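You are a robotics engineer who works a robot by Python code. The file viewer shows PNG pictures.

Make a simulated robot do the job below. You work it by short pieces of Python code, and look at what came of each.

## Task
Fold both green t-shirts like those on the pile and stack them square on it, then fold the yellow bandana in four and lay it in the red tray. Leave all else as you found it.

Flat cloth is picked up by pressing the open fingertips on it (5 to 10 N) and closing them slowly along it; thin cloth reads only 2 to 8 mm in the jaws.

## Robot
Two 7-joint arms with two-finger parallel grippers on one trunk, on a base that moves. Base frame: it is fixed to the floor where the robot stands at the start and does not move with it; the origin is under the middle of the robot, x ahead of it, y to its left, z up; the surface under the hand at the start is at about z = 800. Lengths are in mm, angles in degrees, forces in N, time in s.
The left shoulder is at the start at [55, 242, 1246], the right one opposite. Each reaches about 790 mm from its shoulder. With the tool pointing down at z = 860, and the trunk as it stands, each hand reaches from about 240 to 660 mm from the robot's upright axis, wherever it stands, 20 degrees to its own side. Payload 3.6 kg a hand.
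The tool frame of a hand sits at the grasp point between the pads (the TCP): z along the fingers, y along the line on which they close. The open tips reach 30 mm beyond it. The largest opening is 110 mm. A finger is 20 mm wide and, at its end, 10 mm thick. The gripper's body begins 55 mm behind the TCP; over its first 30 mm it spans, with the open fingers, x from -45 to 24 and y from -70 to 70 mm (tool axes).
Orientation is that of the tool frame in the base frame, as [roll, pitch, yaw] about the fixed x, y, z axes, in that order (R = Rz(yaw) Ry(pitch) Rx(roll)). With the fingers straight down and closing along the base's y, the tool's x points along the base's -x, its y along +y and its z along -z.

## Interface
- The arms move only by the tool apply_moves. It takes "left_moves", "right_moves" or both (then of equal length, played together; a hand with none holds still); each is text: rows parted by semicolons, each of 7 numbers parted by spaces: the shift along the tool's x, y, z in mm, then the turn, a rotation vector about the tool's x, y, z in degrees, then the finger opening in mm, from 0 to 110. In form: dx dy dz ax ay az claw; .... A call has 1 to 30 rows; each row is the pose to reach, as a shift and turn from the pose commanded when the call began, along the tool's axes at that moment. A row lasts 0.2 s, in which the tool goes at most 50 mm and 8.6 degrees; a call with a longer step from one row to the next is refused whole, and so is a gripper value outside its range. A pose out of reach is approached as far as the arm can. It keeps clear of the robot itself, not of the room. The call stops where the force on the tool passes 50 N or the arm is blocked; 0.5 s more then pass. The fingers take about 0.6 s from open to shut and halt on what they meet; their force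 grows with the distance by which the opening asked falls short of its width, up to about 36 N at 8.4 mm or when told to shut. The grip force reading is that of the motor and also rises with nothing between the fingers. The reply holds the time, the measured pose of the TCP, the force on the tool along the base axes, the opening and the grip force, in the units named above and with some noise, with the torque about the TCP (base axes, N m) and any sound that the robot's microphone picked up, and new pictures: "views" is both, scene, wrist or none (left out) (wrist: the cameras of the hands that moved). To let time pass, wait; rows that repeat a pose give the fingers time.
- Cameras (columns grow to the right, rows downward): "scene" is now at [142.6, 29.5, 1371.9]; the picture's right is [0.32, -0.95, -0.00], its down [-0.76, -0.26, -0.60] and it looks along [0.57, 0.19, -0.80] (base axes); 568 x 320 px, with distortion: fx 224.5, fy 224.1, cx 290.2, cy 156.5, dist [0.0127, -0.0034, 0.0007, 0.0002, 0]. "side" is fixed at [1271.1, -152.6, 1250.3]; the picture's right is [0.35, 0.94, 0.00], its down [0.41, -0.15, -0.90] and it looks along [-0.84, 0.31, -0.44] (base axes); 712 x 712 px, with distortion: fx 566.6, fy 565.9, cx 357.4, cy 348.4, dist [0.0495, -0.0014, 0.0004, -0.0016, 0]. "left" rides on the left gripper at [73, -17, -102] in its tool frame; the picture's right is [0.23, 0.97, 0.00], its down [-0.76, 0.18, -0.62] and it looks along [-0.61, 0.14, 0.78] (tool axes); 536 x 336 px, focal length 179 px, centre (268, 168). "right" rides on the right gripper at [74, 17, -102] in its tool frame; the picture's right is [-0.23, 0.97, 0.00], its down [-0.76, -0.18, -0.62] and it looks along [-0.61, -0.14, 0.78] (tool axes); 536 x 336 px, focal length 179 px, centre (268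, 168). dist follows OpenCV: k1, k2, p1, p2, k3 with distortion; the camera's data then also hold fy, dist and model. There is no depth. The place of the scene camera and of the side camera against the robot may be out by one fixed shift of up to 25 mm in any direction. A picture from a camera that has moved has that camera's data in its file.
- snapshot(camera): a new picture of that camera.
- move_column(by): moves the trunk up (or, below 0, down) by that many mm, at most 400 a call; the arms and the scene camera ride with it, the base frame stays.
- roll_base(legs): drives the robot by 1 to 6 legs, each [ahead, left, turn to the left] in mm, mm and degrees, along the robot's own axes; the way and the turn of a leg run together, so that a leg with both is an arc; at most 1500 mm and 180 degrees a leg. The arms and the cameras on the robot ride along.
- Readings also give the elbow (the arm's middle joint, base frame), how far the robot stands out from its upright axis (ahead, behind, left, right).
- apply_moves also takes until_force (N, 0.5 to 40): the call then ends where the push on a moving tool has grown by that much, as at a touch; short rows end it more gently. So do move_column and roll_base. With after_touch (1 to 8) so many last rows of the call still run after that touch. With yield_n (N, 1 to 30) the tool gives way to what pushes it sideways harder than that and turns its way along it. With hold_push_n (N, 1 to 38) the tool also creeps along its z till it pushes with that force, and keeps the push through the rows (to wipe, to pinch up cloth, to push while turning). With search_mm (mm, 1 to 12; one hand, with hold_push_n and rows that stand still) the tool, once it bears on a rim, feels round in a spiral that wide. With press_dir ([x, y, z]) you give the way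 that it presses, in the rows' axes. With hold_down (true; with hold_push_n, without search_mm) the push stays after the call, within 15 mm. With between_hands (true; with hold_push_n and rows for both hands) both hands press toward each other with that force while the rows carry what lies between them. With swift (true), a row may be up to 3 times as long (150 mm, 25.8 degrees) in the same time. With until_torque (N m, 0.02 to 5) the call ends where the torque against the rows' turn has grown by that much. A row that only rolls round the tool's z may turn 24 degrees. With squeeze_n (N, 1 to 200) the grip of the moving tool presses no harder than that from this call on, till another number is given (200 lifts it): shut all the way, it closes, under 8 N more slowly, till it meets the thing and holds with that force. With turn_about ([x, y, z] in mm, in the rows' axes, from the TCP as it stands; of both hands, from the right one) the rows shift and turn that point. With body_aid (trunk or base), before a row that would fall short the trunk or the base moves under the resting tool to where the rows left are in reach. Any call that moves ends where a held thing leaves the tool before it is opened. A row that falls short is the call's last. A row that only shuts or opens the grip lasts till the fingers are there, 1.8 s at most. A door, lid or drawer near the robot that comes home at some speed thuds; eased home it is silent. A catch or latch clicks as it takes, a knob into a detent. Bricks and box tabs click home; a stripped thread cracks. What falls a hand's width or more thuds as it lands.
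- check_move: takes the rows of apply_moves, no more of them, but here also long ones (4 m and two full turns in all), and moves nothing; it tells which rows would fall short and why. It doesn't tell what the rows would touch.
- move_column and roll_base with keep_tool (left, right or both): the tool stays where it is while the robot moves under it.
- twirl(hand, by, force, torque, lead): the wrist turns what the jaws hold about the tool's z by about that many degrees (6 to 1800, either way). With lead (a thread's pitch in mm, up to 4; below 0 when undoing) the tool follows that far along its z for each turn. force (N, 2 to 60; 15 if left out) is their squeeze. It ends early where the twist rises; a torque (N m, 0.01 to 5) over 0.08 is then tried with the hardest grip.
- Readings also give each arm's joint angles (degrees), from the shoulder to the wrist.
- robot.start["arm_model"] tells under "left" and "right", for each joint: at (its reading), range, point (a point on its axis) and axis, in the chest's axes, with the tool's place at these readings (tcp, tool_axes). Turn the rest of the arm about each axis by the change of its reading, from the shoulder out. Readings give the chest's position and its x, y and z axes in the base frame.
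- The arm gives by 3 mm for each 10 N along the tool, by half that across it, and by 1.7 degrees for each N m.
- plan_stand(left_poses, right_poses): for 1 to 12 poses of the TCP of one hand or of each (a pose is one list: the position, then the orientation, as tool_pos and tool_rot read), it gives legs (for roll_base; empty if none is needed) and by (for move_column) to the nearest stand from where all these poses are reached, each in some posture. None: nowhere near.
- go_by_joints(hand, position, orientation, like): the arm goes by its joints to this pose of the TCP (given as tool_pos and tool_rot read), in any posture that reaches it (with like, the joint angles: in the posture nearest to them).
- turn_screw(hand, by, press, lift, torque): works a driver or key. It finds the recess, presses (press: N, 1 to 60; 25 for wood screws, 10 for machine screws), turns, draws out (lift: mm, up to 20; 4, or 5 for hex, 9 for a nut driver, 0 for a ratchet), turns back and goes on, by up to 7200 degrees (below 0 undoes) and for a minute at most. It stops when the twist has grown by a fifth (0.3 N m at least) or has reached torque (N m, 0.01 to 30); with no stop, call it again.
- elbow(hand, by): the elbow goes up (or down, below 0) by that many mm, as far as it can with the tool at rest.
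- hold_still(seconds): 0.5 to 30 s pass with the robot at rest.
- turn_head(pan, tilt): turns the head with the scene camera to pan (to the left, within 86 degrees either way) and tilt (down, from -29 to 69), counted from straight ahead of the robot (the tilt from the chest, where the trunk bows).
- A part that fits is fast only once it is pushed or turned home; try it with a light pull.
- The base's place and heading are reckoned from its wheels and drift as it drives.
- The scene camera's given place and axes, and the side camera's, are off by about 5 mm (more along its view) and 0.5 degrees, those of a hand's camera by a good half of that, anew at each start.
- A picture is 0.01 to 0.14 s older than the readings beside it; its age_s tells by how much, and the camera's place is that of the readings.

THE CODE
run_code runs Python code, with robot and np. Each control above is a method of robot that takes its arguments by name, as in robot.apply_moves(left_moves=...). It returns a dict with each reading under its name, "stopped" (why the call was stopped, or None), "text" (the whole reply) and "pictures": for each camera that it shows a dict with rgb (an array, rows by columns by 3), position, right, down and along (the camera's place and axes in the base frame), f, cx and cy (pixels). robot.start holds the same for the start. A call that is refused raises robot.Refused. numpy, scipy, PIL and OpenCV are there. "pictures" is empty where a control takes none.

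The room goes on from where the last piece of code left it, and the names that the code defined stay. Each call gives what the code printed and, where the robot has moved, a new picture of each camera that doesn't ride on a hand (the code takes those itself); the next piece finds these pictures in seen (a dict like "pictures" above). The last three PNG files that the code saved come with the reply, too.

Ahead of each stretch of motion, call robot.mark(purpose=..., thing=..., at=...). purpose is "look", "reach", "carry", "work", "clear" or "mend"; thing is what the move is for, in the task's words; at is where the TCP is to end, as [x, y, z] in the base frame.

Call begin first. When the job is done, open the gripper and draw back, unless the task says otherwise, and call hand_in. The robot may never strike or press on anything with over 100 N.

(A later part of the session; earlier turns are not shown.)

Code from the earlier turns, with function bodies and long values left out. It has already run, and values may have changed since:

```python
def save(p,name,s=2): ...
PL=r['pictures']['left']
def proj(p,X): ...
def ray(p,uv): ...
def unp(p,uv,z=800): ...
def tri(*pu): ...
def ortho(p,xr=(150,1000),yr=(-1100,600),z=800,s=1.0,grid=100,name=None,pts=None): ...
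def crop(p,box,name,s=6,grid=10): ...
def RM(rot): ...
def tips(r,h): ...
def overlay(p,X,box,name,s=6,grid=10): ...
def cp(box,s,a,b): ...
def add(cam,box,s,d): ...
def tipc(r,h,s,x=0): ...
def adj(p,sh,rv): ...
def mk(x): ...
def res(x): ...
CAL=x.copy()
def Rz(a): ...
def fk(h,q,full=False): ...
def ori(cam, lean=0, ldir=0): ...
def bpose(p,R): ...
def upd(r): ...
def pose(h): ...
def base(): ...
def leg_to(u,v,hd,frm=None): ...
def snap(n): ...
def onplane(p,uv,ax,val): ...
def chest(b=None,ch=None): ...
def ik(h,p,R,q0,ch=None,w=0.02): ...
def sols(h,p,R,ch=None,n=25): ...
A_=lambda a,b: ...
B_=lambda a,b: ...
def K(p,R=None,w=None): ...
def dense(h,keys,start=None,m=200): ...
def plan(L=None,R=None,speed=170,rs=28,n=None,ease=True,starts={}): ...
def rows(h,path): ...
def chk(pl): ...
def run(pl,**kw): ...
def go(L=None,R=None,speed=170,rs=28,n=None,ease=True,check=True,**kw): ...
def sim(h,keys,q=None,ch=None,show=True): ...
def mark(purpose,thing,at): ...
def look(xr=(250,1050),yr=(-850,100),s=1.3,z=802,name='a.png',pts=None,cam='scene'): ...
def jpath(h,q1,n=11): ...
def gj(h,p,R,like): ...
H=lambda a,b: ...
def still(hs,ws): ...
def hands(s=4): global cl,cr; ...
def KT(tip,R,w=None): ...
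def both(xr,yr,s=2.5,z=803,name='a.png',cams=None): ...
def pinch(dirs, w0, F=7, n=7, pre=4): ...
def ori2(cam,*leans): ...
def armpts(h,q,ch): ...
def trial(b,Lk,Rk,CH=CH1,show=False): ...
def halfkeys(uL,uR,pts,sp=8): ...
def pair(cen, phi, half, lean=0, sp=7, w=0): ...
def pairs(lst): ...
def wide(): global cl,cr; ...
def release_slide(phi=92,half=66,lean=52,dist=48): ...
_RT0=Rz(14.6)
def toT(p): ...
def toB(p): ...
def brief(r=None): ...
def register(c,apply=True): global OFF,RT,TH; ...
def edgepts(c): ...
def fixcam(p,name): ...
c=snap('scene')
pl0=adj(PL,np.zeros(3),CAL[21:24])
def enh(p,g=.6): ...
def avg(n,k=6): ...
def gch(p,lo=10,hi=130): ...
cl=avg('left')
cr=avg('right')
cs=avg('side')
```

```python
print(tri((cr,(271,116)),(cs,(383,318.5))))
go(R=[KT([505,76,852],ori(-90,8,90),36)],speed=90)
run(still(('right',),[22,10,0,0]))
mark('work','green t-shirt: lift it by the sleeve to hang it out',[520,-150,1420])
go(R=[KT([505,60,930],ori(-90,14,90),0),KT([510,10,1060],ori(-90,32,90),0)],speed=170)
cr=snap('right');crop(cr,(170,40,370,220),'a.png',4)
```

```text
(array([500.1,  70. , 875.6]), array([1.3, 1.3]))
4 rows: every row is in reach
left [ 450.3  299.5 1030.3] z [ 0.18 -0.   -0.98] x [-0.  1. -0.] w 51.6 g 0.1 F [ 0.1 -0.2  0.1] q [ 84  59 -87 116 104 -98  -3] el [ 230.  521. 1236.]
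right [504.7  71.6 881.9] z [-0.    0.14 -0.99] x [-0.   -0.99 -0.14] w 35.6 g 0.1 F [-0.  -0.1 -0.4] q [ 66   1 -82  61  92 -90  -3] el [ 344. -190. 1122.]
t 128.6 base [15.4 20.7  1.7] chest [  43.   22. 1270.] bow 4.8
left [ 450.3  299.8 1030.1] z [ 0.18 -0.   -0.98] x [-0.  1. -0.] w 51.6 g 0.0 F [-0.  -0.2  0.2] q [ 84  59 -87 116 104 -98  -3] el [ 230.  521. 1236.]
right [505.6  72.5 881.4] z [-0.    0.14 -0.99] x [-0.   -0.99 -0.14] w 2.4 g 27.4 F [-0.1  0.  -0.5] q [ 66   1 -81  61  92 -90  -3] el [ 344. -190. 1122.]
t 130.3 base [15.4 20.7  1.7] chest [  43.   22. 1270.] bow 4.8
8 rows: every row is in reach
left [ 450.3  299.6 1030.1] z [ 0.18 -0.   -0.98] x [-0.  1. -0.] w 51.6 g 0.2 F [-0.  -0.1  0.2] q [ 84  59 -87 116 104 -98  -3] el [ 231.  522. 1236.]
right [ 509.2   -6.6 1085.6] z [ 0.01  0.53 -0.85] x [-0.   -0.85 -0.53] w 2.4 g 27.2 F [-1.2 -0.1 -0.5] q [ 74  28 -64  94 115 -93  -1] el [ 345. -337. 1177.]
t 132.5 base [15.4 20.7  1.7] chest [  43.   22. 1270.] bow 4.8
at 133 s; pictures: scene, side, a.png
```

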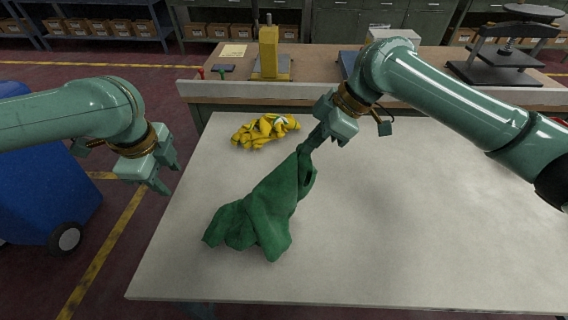

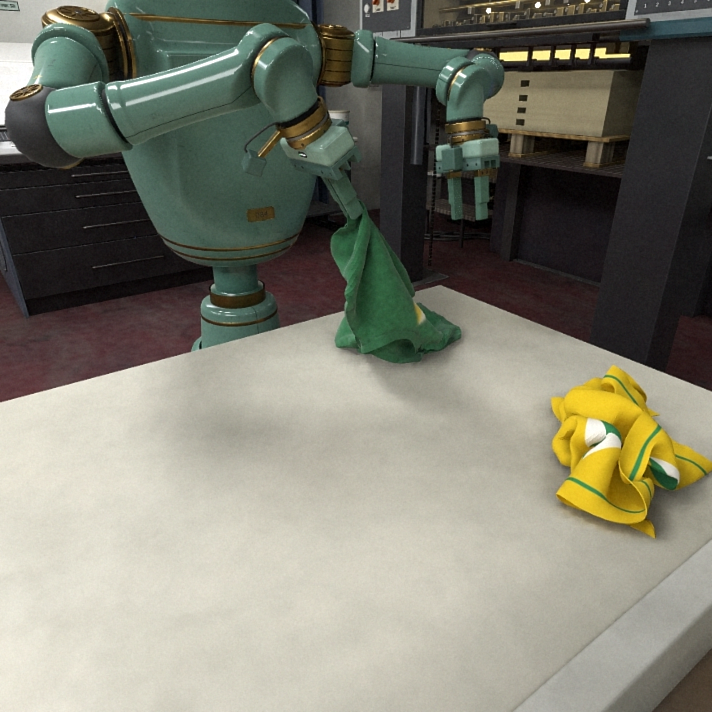

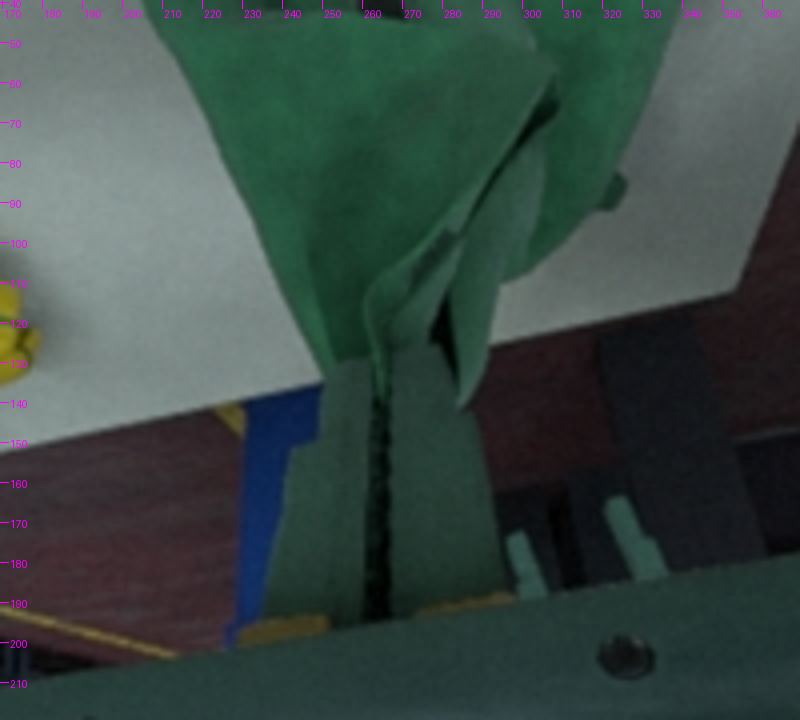

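```python
r=upd(robot.move_column(by=130));brief(r)
go(R=[KT([515,-20,1320],ori(-90,58,90),0),KT([520,-60,1440],ori(-90,75,90),0)],speed=170)
r=upd(robot.turn_head(pan=0,tilt=33))
c=avg('scene',3);cs=avg('side',3)
crop(c,(200,0,440,320),'a.png',3.5);crop(cs,(180,0,480,400),'b.png',3,20)
```

```text
left [ 450.7  299.8 1158.9] z [ 0.18 -0.   -0.98] x [-0.  1. -0.] w 51.6 g 0.0 F [ 0.7  0.  -0.1] q [  75   56  -80  111  104 -101   -5] el [ 219.  511. 1350.]
right [ 509.4   -6.8 1214.4] z [ 0.    0.53 -0.85] x [-0.   -0.85 -0.53] w 2.4 g 27.6 F [-1.1  0.1 -0.9] q [ 73  27 -67  88 117 -90  -6] el [ 330. -329. 1320.]
t 136.1 base [15.4 20.8  1.7] chest [  22.   21. 1400.] bow 1.4
10 rows: every row is in reach
left [ 450.5  300.  1159.7] z [ 0.18 -0.   -0.98] x [-0.  1. -0.] w 51.6 g 0.1 F [ 0.3  0.1 -0.3] q [  75   56  -80  111  104 -101   -5] el [ 219.  511. 1350.]
right [ 519.9  -89.5 1449.5] z [-0.    0.97 -0.26] x [ 0.   -0.26 -0.97] w 2.4 g 28.2 F [-2.8 -0.9 -0.2] q [ 73  37 -40  84 150 -87 -20] el [ 306. -388. 1341.]
t 139.1 base [15.4 20.8  1.7] chest [  22.   21. 1400.] bow 1.4
at 141 s; pictures: scene, side, a.png, b.png
```

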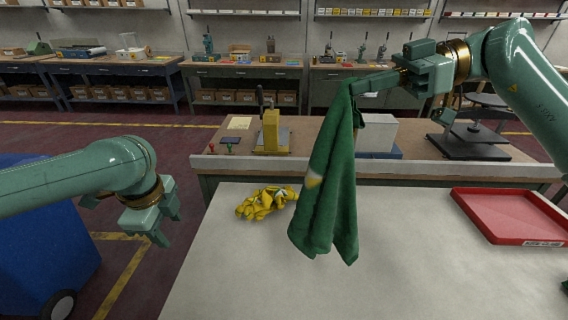

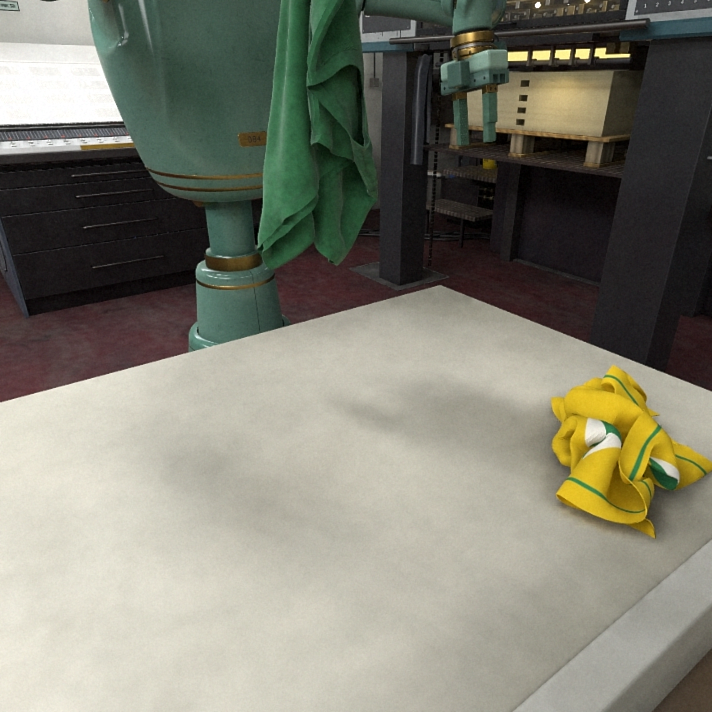

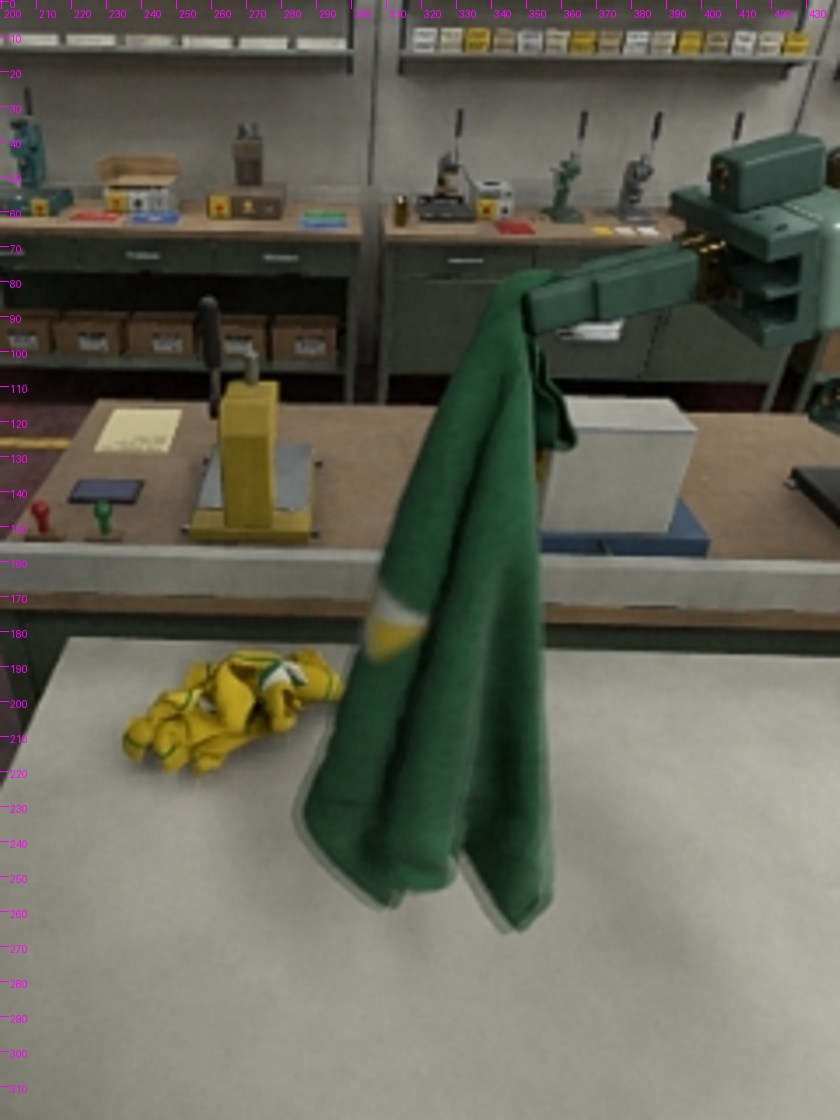

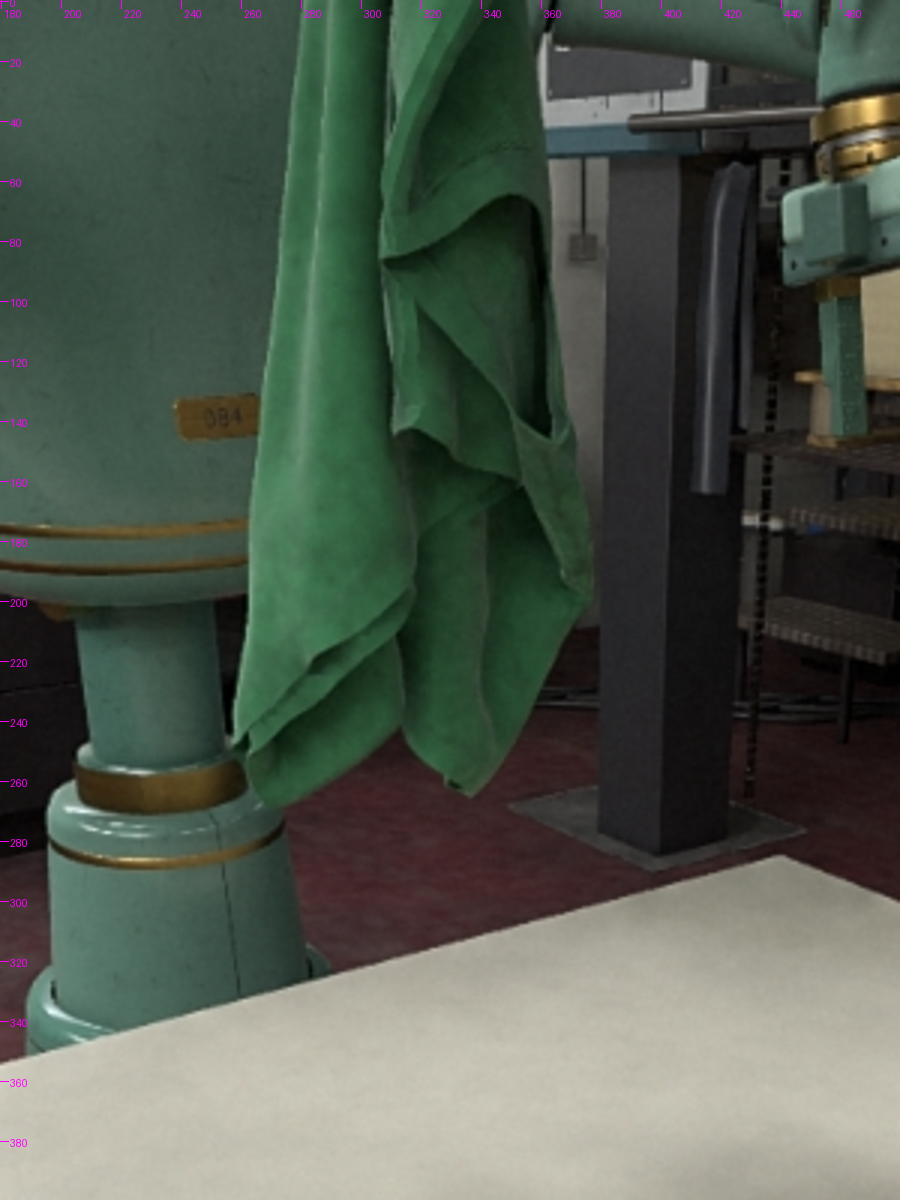

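```python
r=upd(robot.hold_still(seconds=1.5));brief(r)
c=snap('scene');cs=snap('side');cr=snap('right')
crop(gch(c,0,170),(275,65,405,275),'a.png',5.5);save(gch(cr,0,170),'b.png',2.6);crop(gch(cs,0,200),(245,0,395,280),'c.png',4.2,20)
```

```text
left [ 450.5  299.9 1159.8] z [ 0.18 -0.   -0.98] x [-0.  1. -0.] w 51.6 g 0.0 F [ 0.2  0.1 -0.2] q [  75   56  -80  111  104 -101   -5] el [ 219.  511. 1350.]
right [ 519.9  -89.3 1449.3] z [-0.    0.97 -0.26] x [ 0.   -0.26 -0.97] w 2.4 g 27.1 F [-2.8 -0.9 -0.3] q [ 73  37 -40  84 150 -87 -20] el [ 306. -388. 1341.]
t 142.8 base [15.4 20.7  1.7] chest [  22.   21. 1400.] bow 1.4
at 143 s; pictures: scene, side, a.png, b.png, c.png
```

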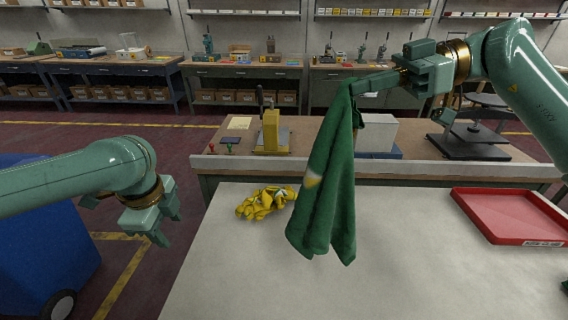

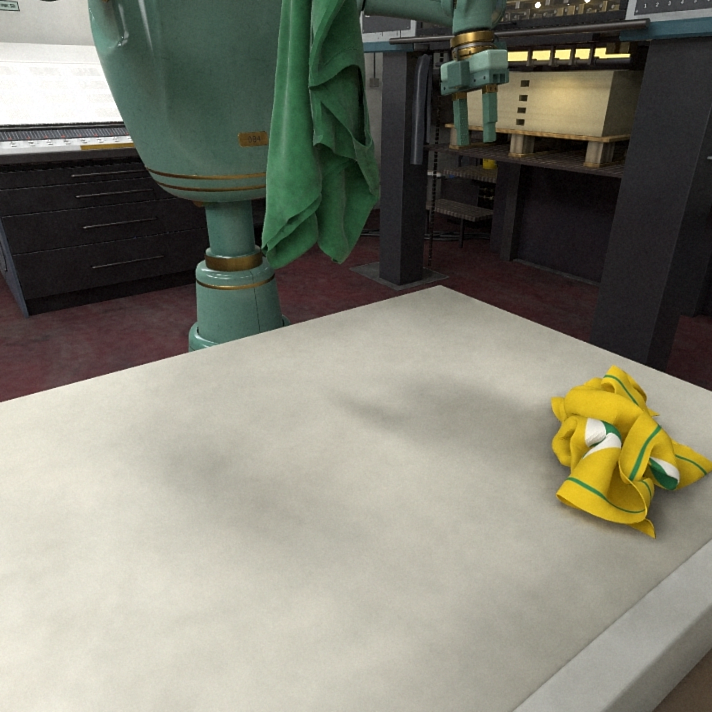

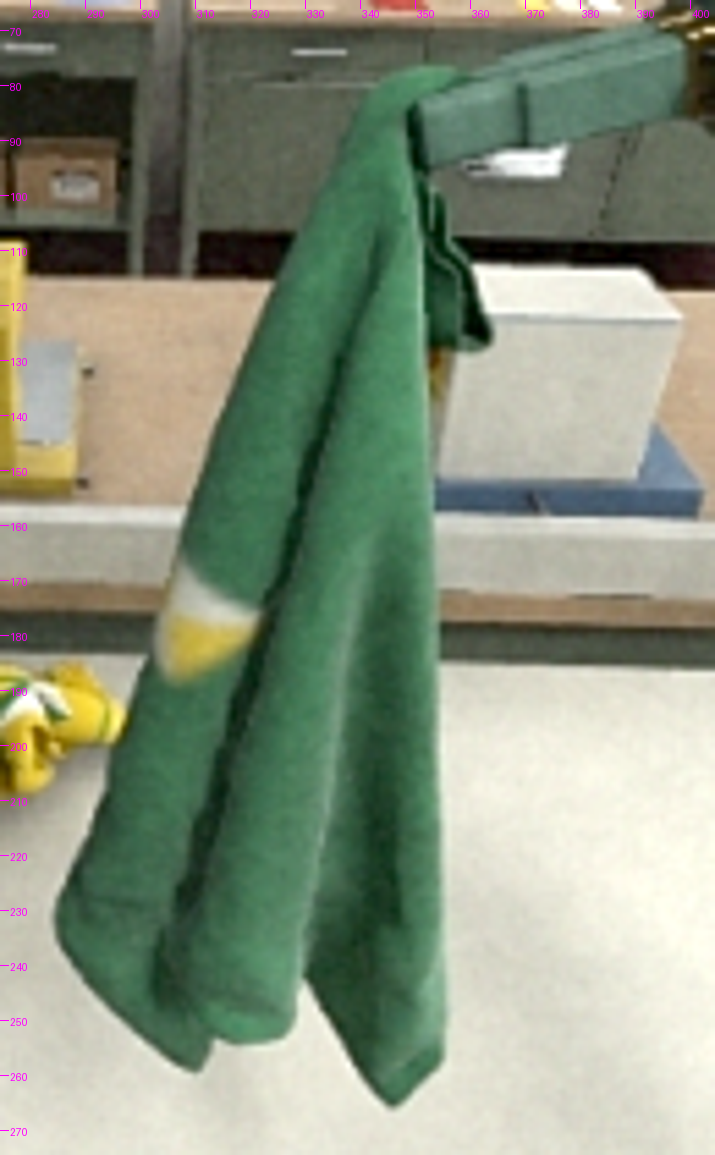

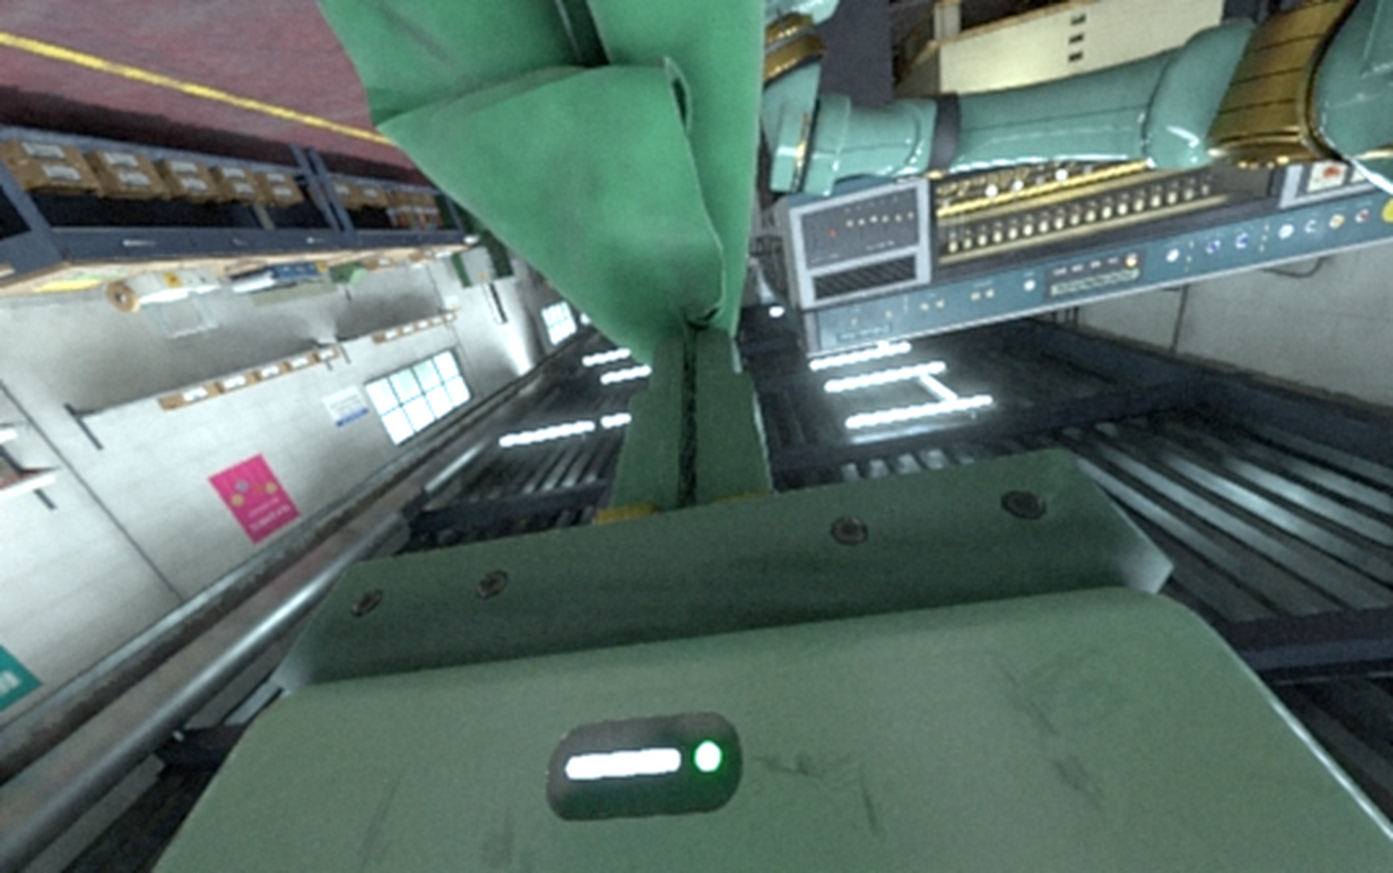

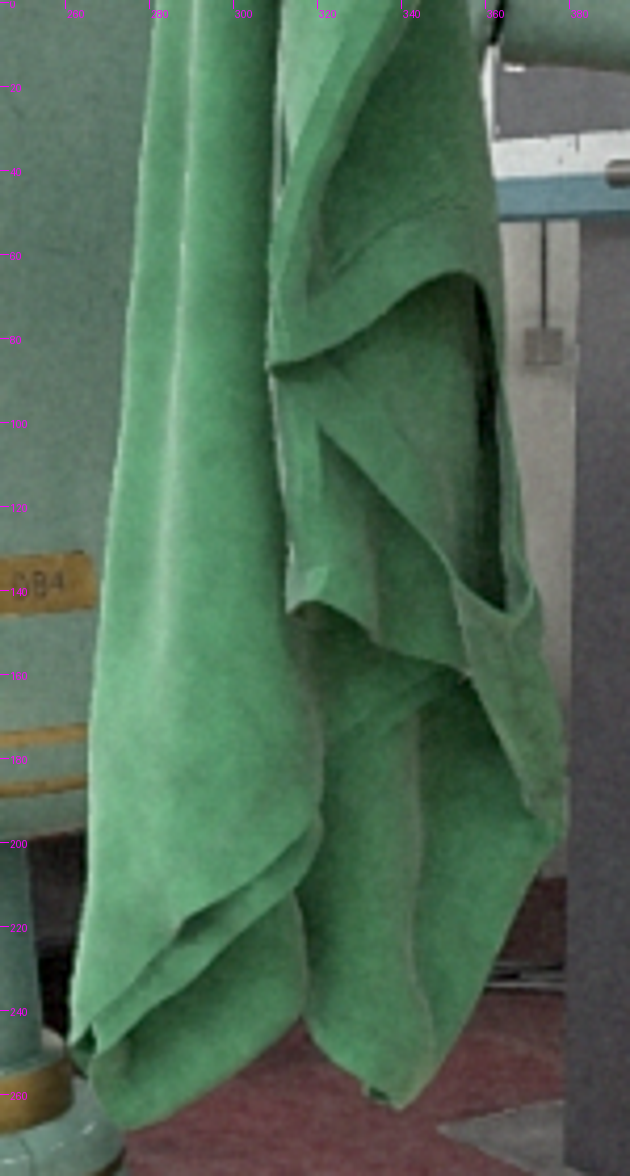

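```python
print('S',tri((c,(284.7,231)),(cs,(379,197))))
print('bottom sleeve',tri((c,(310,259)),(cs,(340,263))))
print('hem',tri((c,(346,265.5)),(cs,(273,268))),tri((c,(355,257)),(cs,(261,248))))
print('collar',[onplane(cs,uv,0,u) for uv in((308.5,87),(364,145)) for u in(540,580)])
pl=plan(L=[KT([500,190,1120],ori(90,40,-90),50),KT([520,95,1110],ori(90,75,-90),50)],rs=34);chk(pl)
```

```text
S (array([ 508.8,   49. , 1076.9]), array([0.1, 0.1]))
bottom sleeve (array([496.2, -16.8, 984.1]), array([3.1, 3.1]))
hem (array([ 475.5, -112.9,  989.5]), array([1.7, 1.7])) (array([ 479. , -131.2, 1022.5]), array([1.5, 1.5]))
collar [array([ 540. ,  -83.8, 1224.1]), array([ 580. , -108. , 1225.1]), array([ 540. ,   -1.6, 1154.6]), array([ 580. ,  -30.9, 1159.9])]
13 rows: every row is in reach
at 143 s; pictures: scene, side
```

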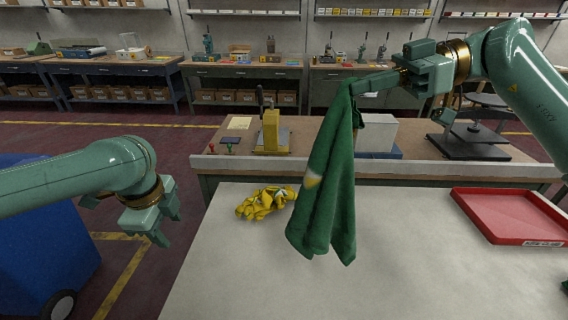

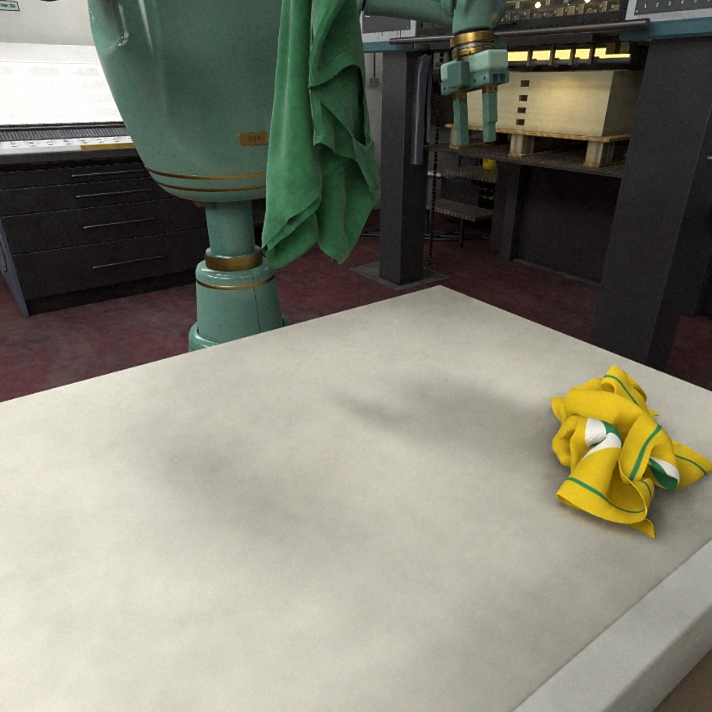

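```python
mark('reach','green t-shirt, left shoulder',[510,55,1085])
go(L=[KT([490,215,1095],ori(90,35,-90),54),KT([510,110,1075],ori(90,68,-90),54)],rs=34)
cl=snap('left');c=snap('scene');cs=snap('side')
save(gch(cl,0,170),'a.png',2.6);crop(gch(cs,0,200),(290,90,450,280),'c.png',6,10)
```

```text
12 rows: every row is in reach
left [ 509.6  137.8 1085.8] z [-0.01 -0.93 -0.38] x [-0.    0.38 -0.93] w 54.8 g 0.1 F [-0.2 -0.4  0.2] q [ 47  31 -54  66 143 -77 -67] el [ 242.  408. 1215.]
right [ 519.9  -89.6 1449.3] z [-0.    0.97 -0.26] x [ 0.   -0.26 -0.97] w 2.4 g 27.4 F [-2.9 -0.9  0.1] q [ 73  37 -40  84 150 -87 -20] el [ 306. -388. 1341.]
t 145.8 base [15.4 20.8  1.7] chest [  22.   21. 1400.] bow 1.4
at 146 s; pictures: scene, side, a.png, c.png
```

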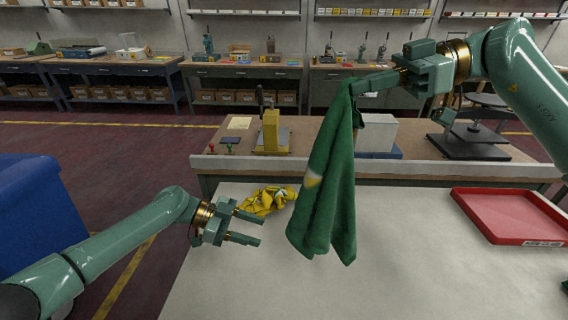

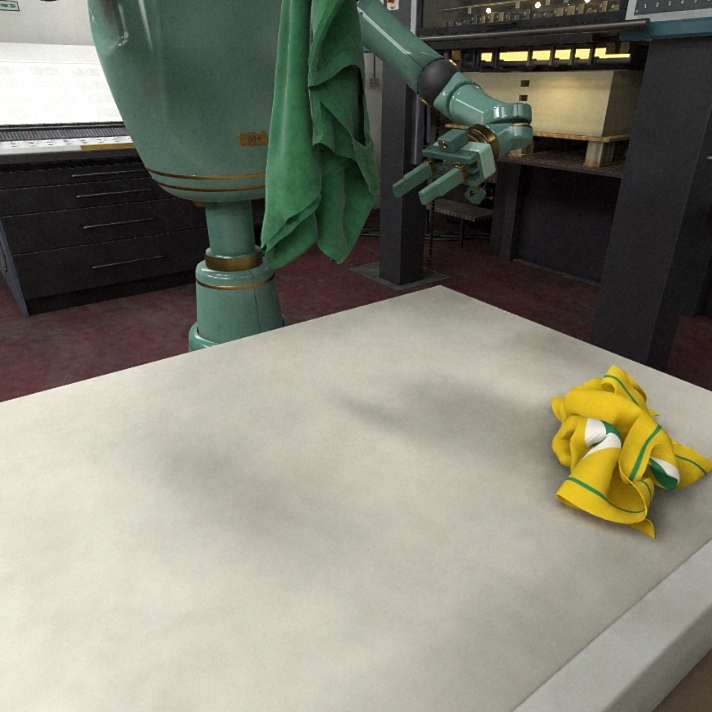

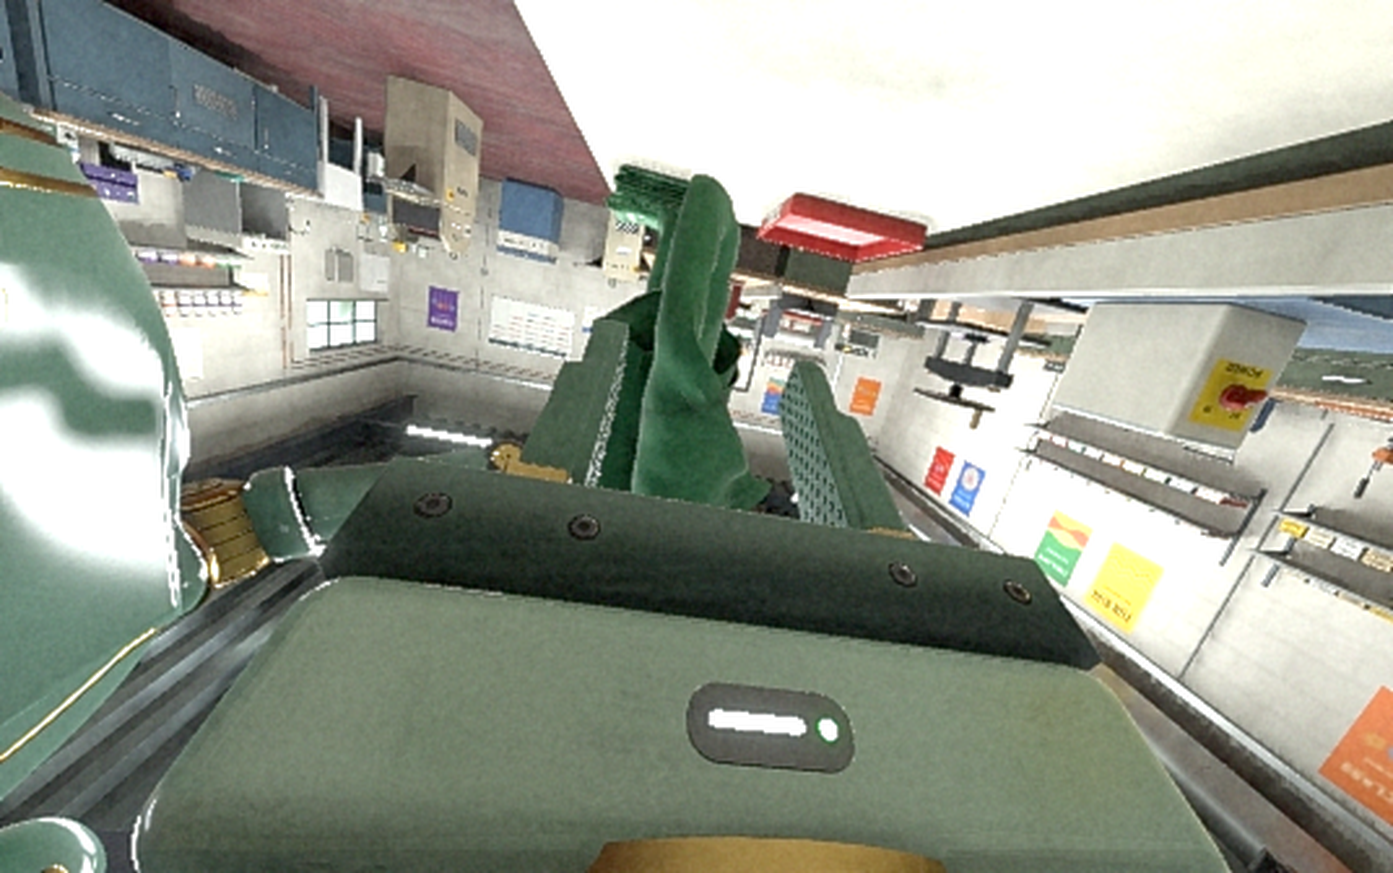

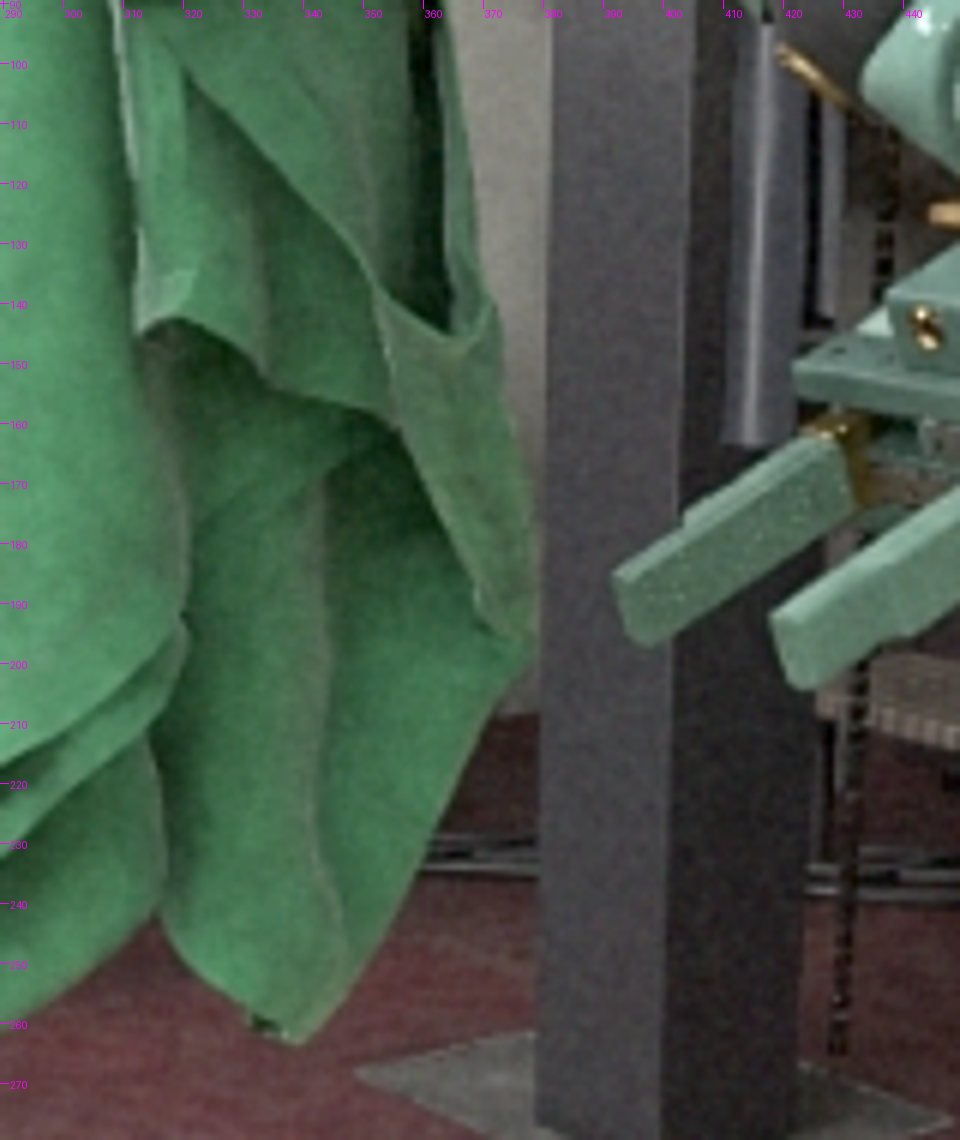

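```python
print(proj(cl,[508.8,49,1076.9])*2.6, tri((c,(284.7,231)),(cs,(379,197)),(cl,(262,146))))
go(L=[KT([508,55,1076],ori(90,68,-90),50),KT([508,21,1068],ori(90,68,-90),48)],speed=90)
run(still(('left',),[34,20,8,0,0]))
cl=snap('left');cs=snap('side')
crop(gch(cl,0,170),(180,40,360,210),'a.png',5,0);crop(gch(cs,0,200),(290,90,450,280),'c.png',5,10)
```

```text
[[688.61 353.31]] (array([ 507.3,   49.5, 1082.2]), array([2.4, 5.5, 6.9]))
6 rows: every row is in reach
left [ 507.5   48.2 1079.4] z [-0.   -0.93 -0.37] x [-0.    0.37 -0.93] w 48.6 g 0.1 F [ 0.1 -0.2 -0.1] q [ 48  22 -59  66 136 -66 -66] el [ 258.  362. 1204.]
right [ 519.9  -89.5 1449.2] z [-0.    0.97 -0.26] x [ 0.   -0.26 -0.97] w 2.4 g 27.8 F [-2.9 -1.  -0.1] q [ 73  37 -40  84 150 -86 -20] el [ 306. -388. 1341.]
t 147.4 base [15.4 20.8  1.7] chest [  22.   21. 1400.] bow 1.4
left [ 507.8   48.3 1079.4] z [-0.   -0.93 -0.37] x [-0.    0.37 -0.93] w 3.0 g 28.8 F [ 0.1 -0.   0.2] q [ 48  22 -58  66 136 -67 -65] el [ 258.  362. 1204.]
right [ 519.9  -89.5 1449.2] z [-0.    0.97 -0.26] x [ 0.   -0.26 -0.97] w 2.4 g 27.4 F [-2.9 -1.1  0.2] q [ 73  37 -40  84 150 -86 -20] el [ 306. -388. 1341.]
t 150.0 base [15.4 20.7  1.7] chest [  22.   21. 1400.] bow 1.4
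at 150 s; pictures: scene, side, a.png, c.png
```

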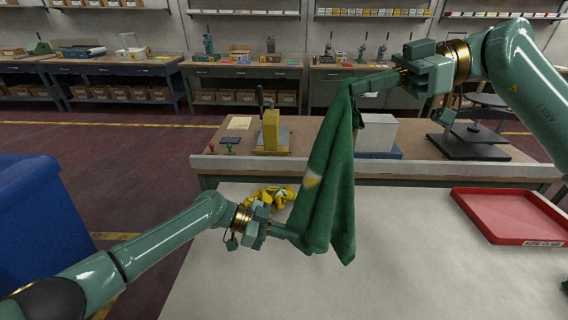

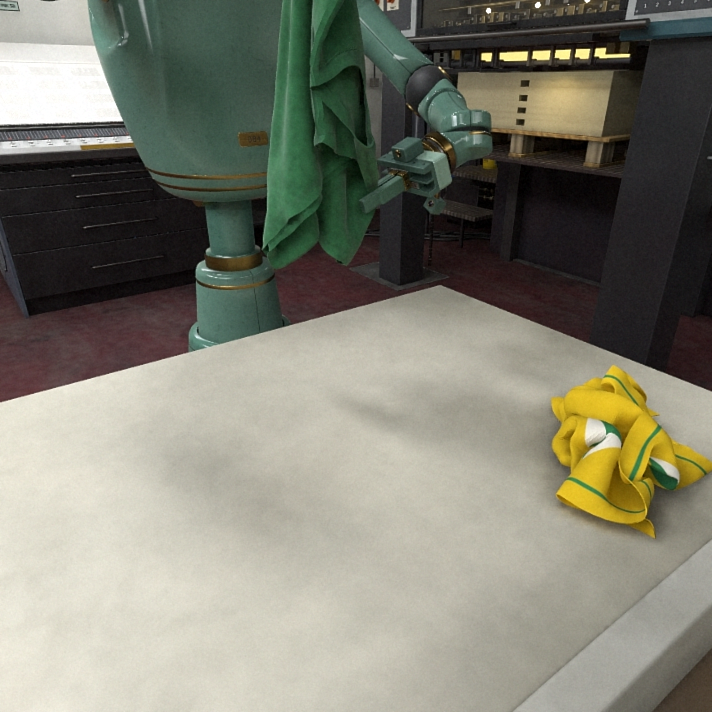

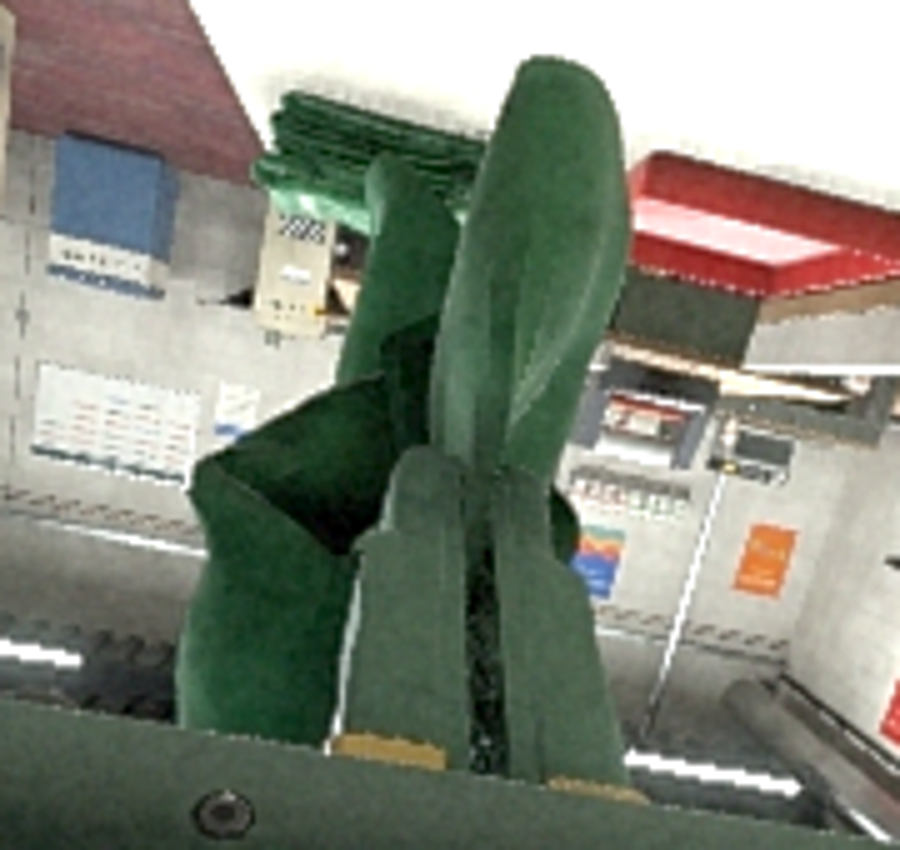

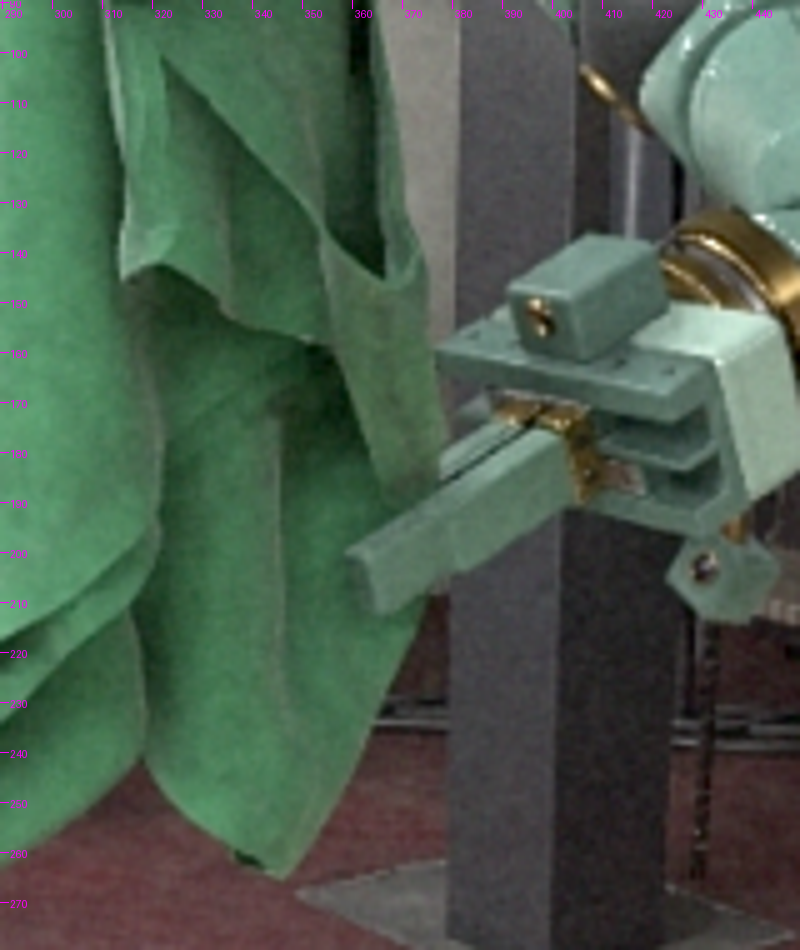

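```python
mark('work','green t-shirt: spread it in the air',[510,150,1330])
go(L=[KT([510,110,1180],ori(90,66,-90),0),KT([512,135,1310],ori(90,62,-90),0)],R=[KT([518,-160,1410],ori(-90,72,90),0),KT([515,-235,1310],ori(-90,62,90),0)],speed=170)
c=snap('scene');cs=snap('side')
crop(gch(c,0,170),(170,70,470,320),'a.png',4,20);crop(gch(cs,0,200),(130,0,480,400),'c.png',3,20)
```

```text
10 rows: every row is in reach
left [ 510.9  161.1 1324.1] z [ 0.01 -0.88 -0.47] x [ 0.    0.47 -0.88] w 3.0 g 28.5 F [ 0.2 -0.5  0. ] q [ 72  43 -57  86 148 -83 -32] el [ 265.  464. 1334.]
right [ 513.8 -261.3 1322.9] z [ 0.    0.89 -0.46] x [-0.   -0.46 -0.89] w 2.4 g 27.4 F [-2.2  0.2 -0.2] q [  63   54  -40   76  162 -109  -32] el [ 237. -458. 1324.]
t 152.5 base [15.4 20.8  1.7] chest [  22.   21. 1400.] bow 1.4
at 153 s; pictures: scene, side, a.png, c.png
```

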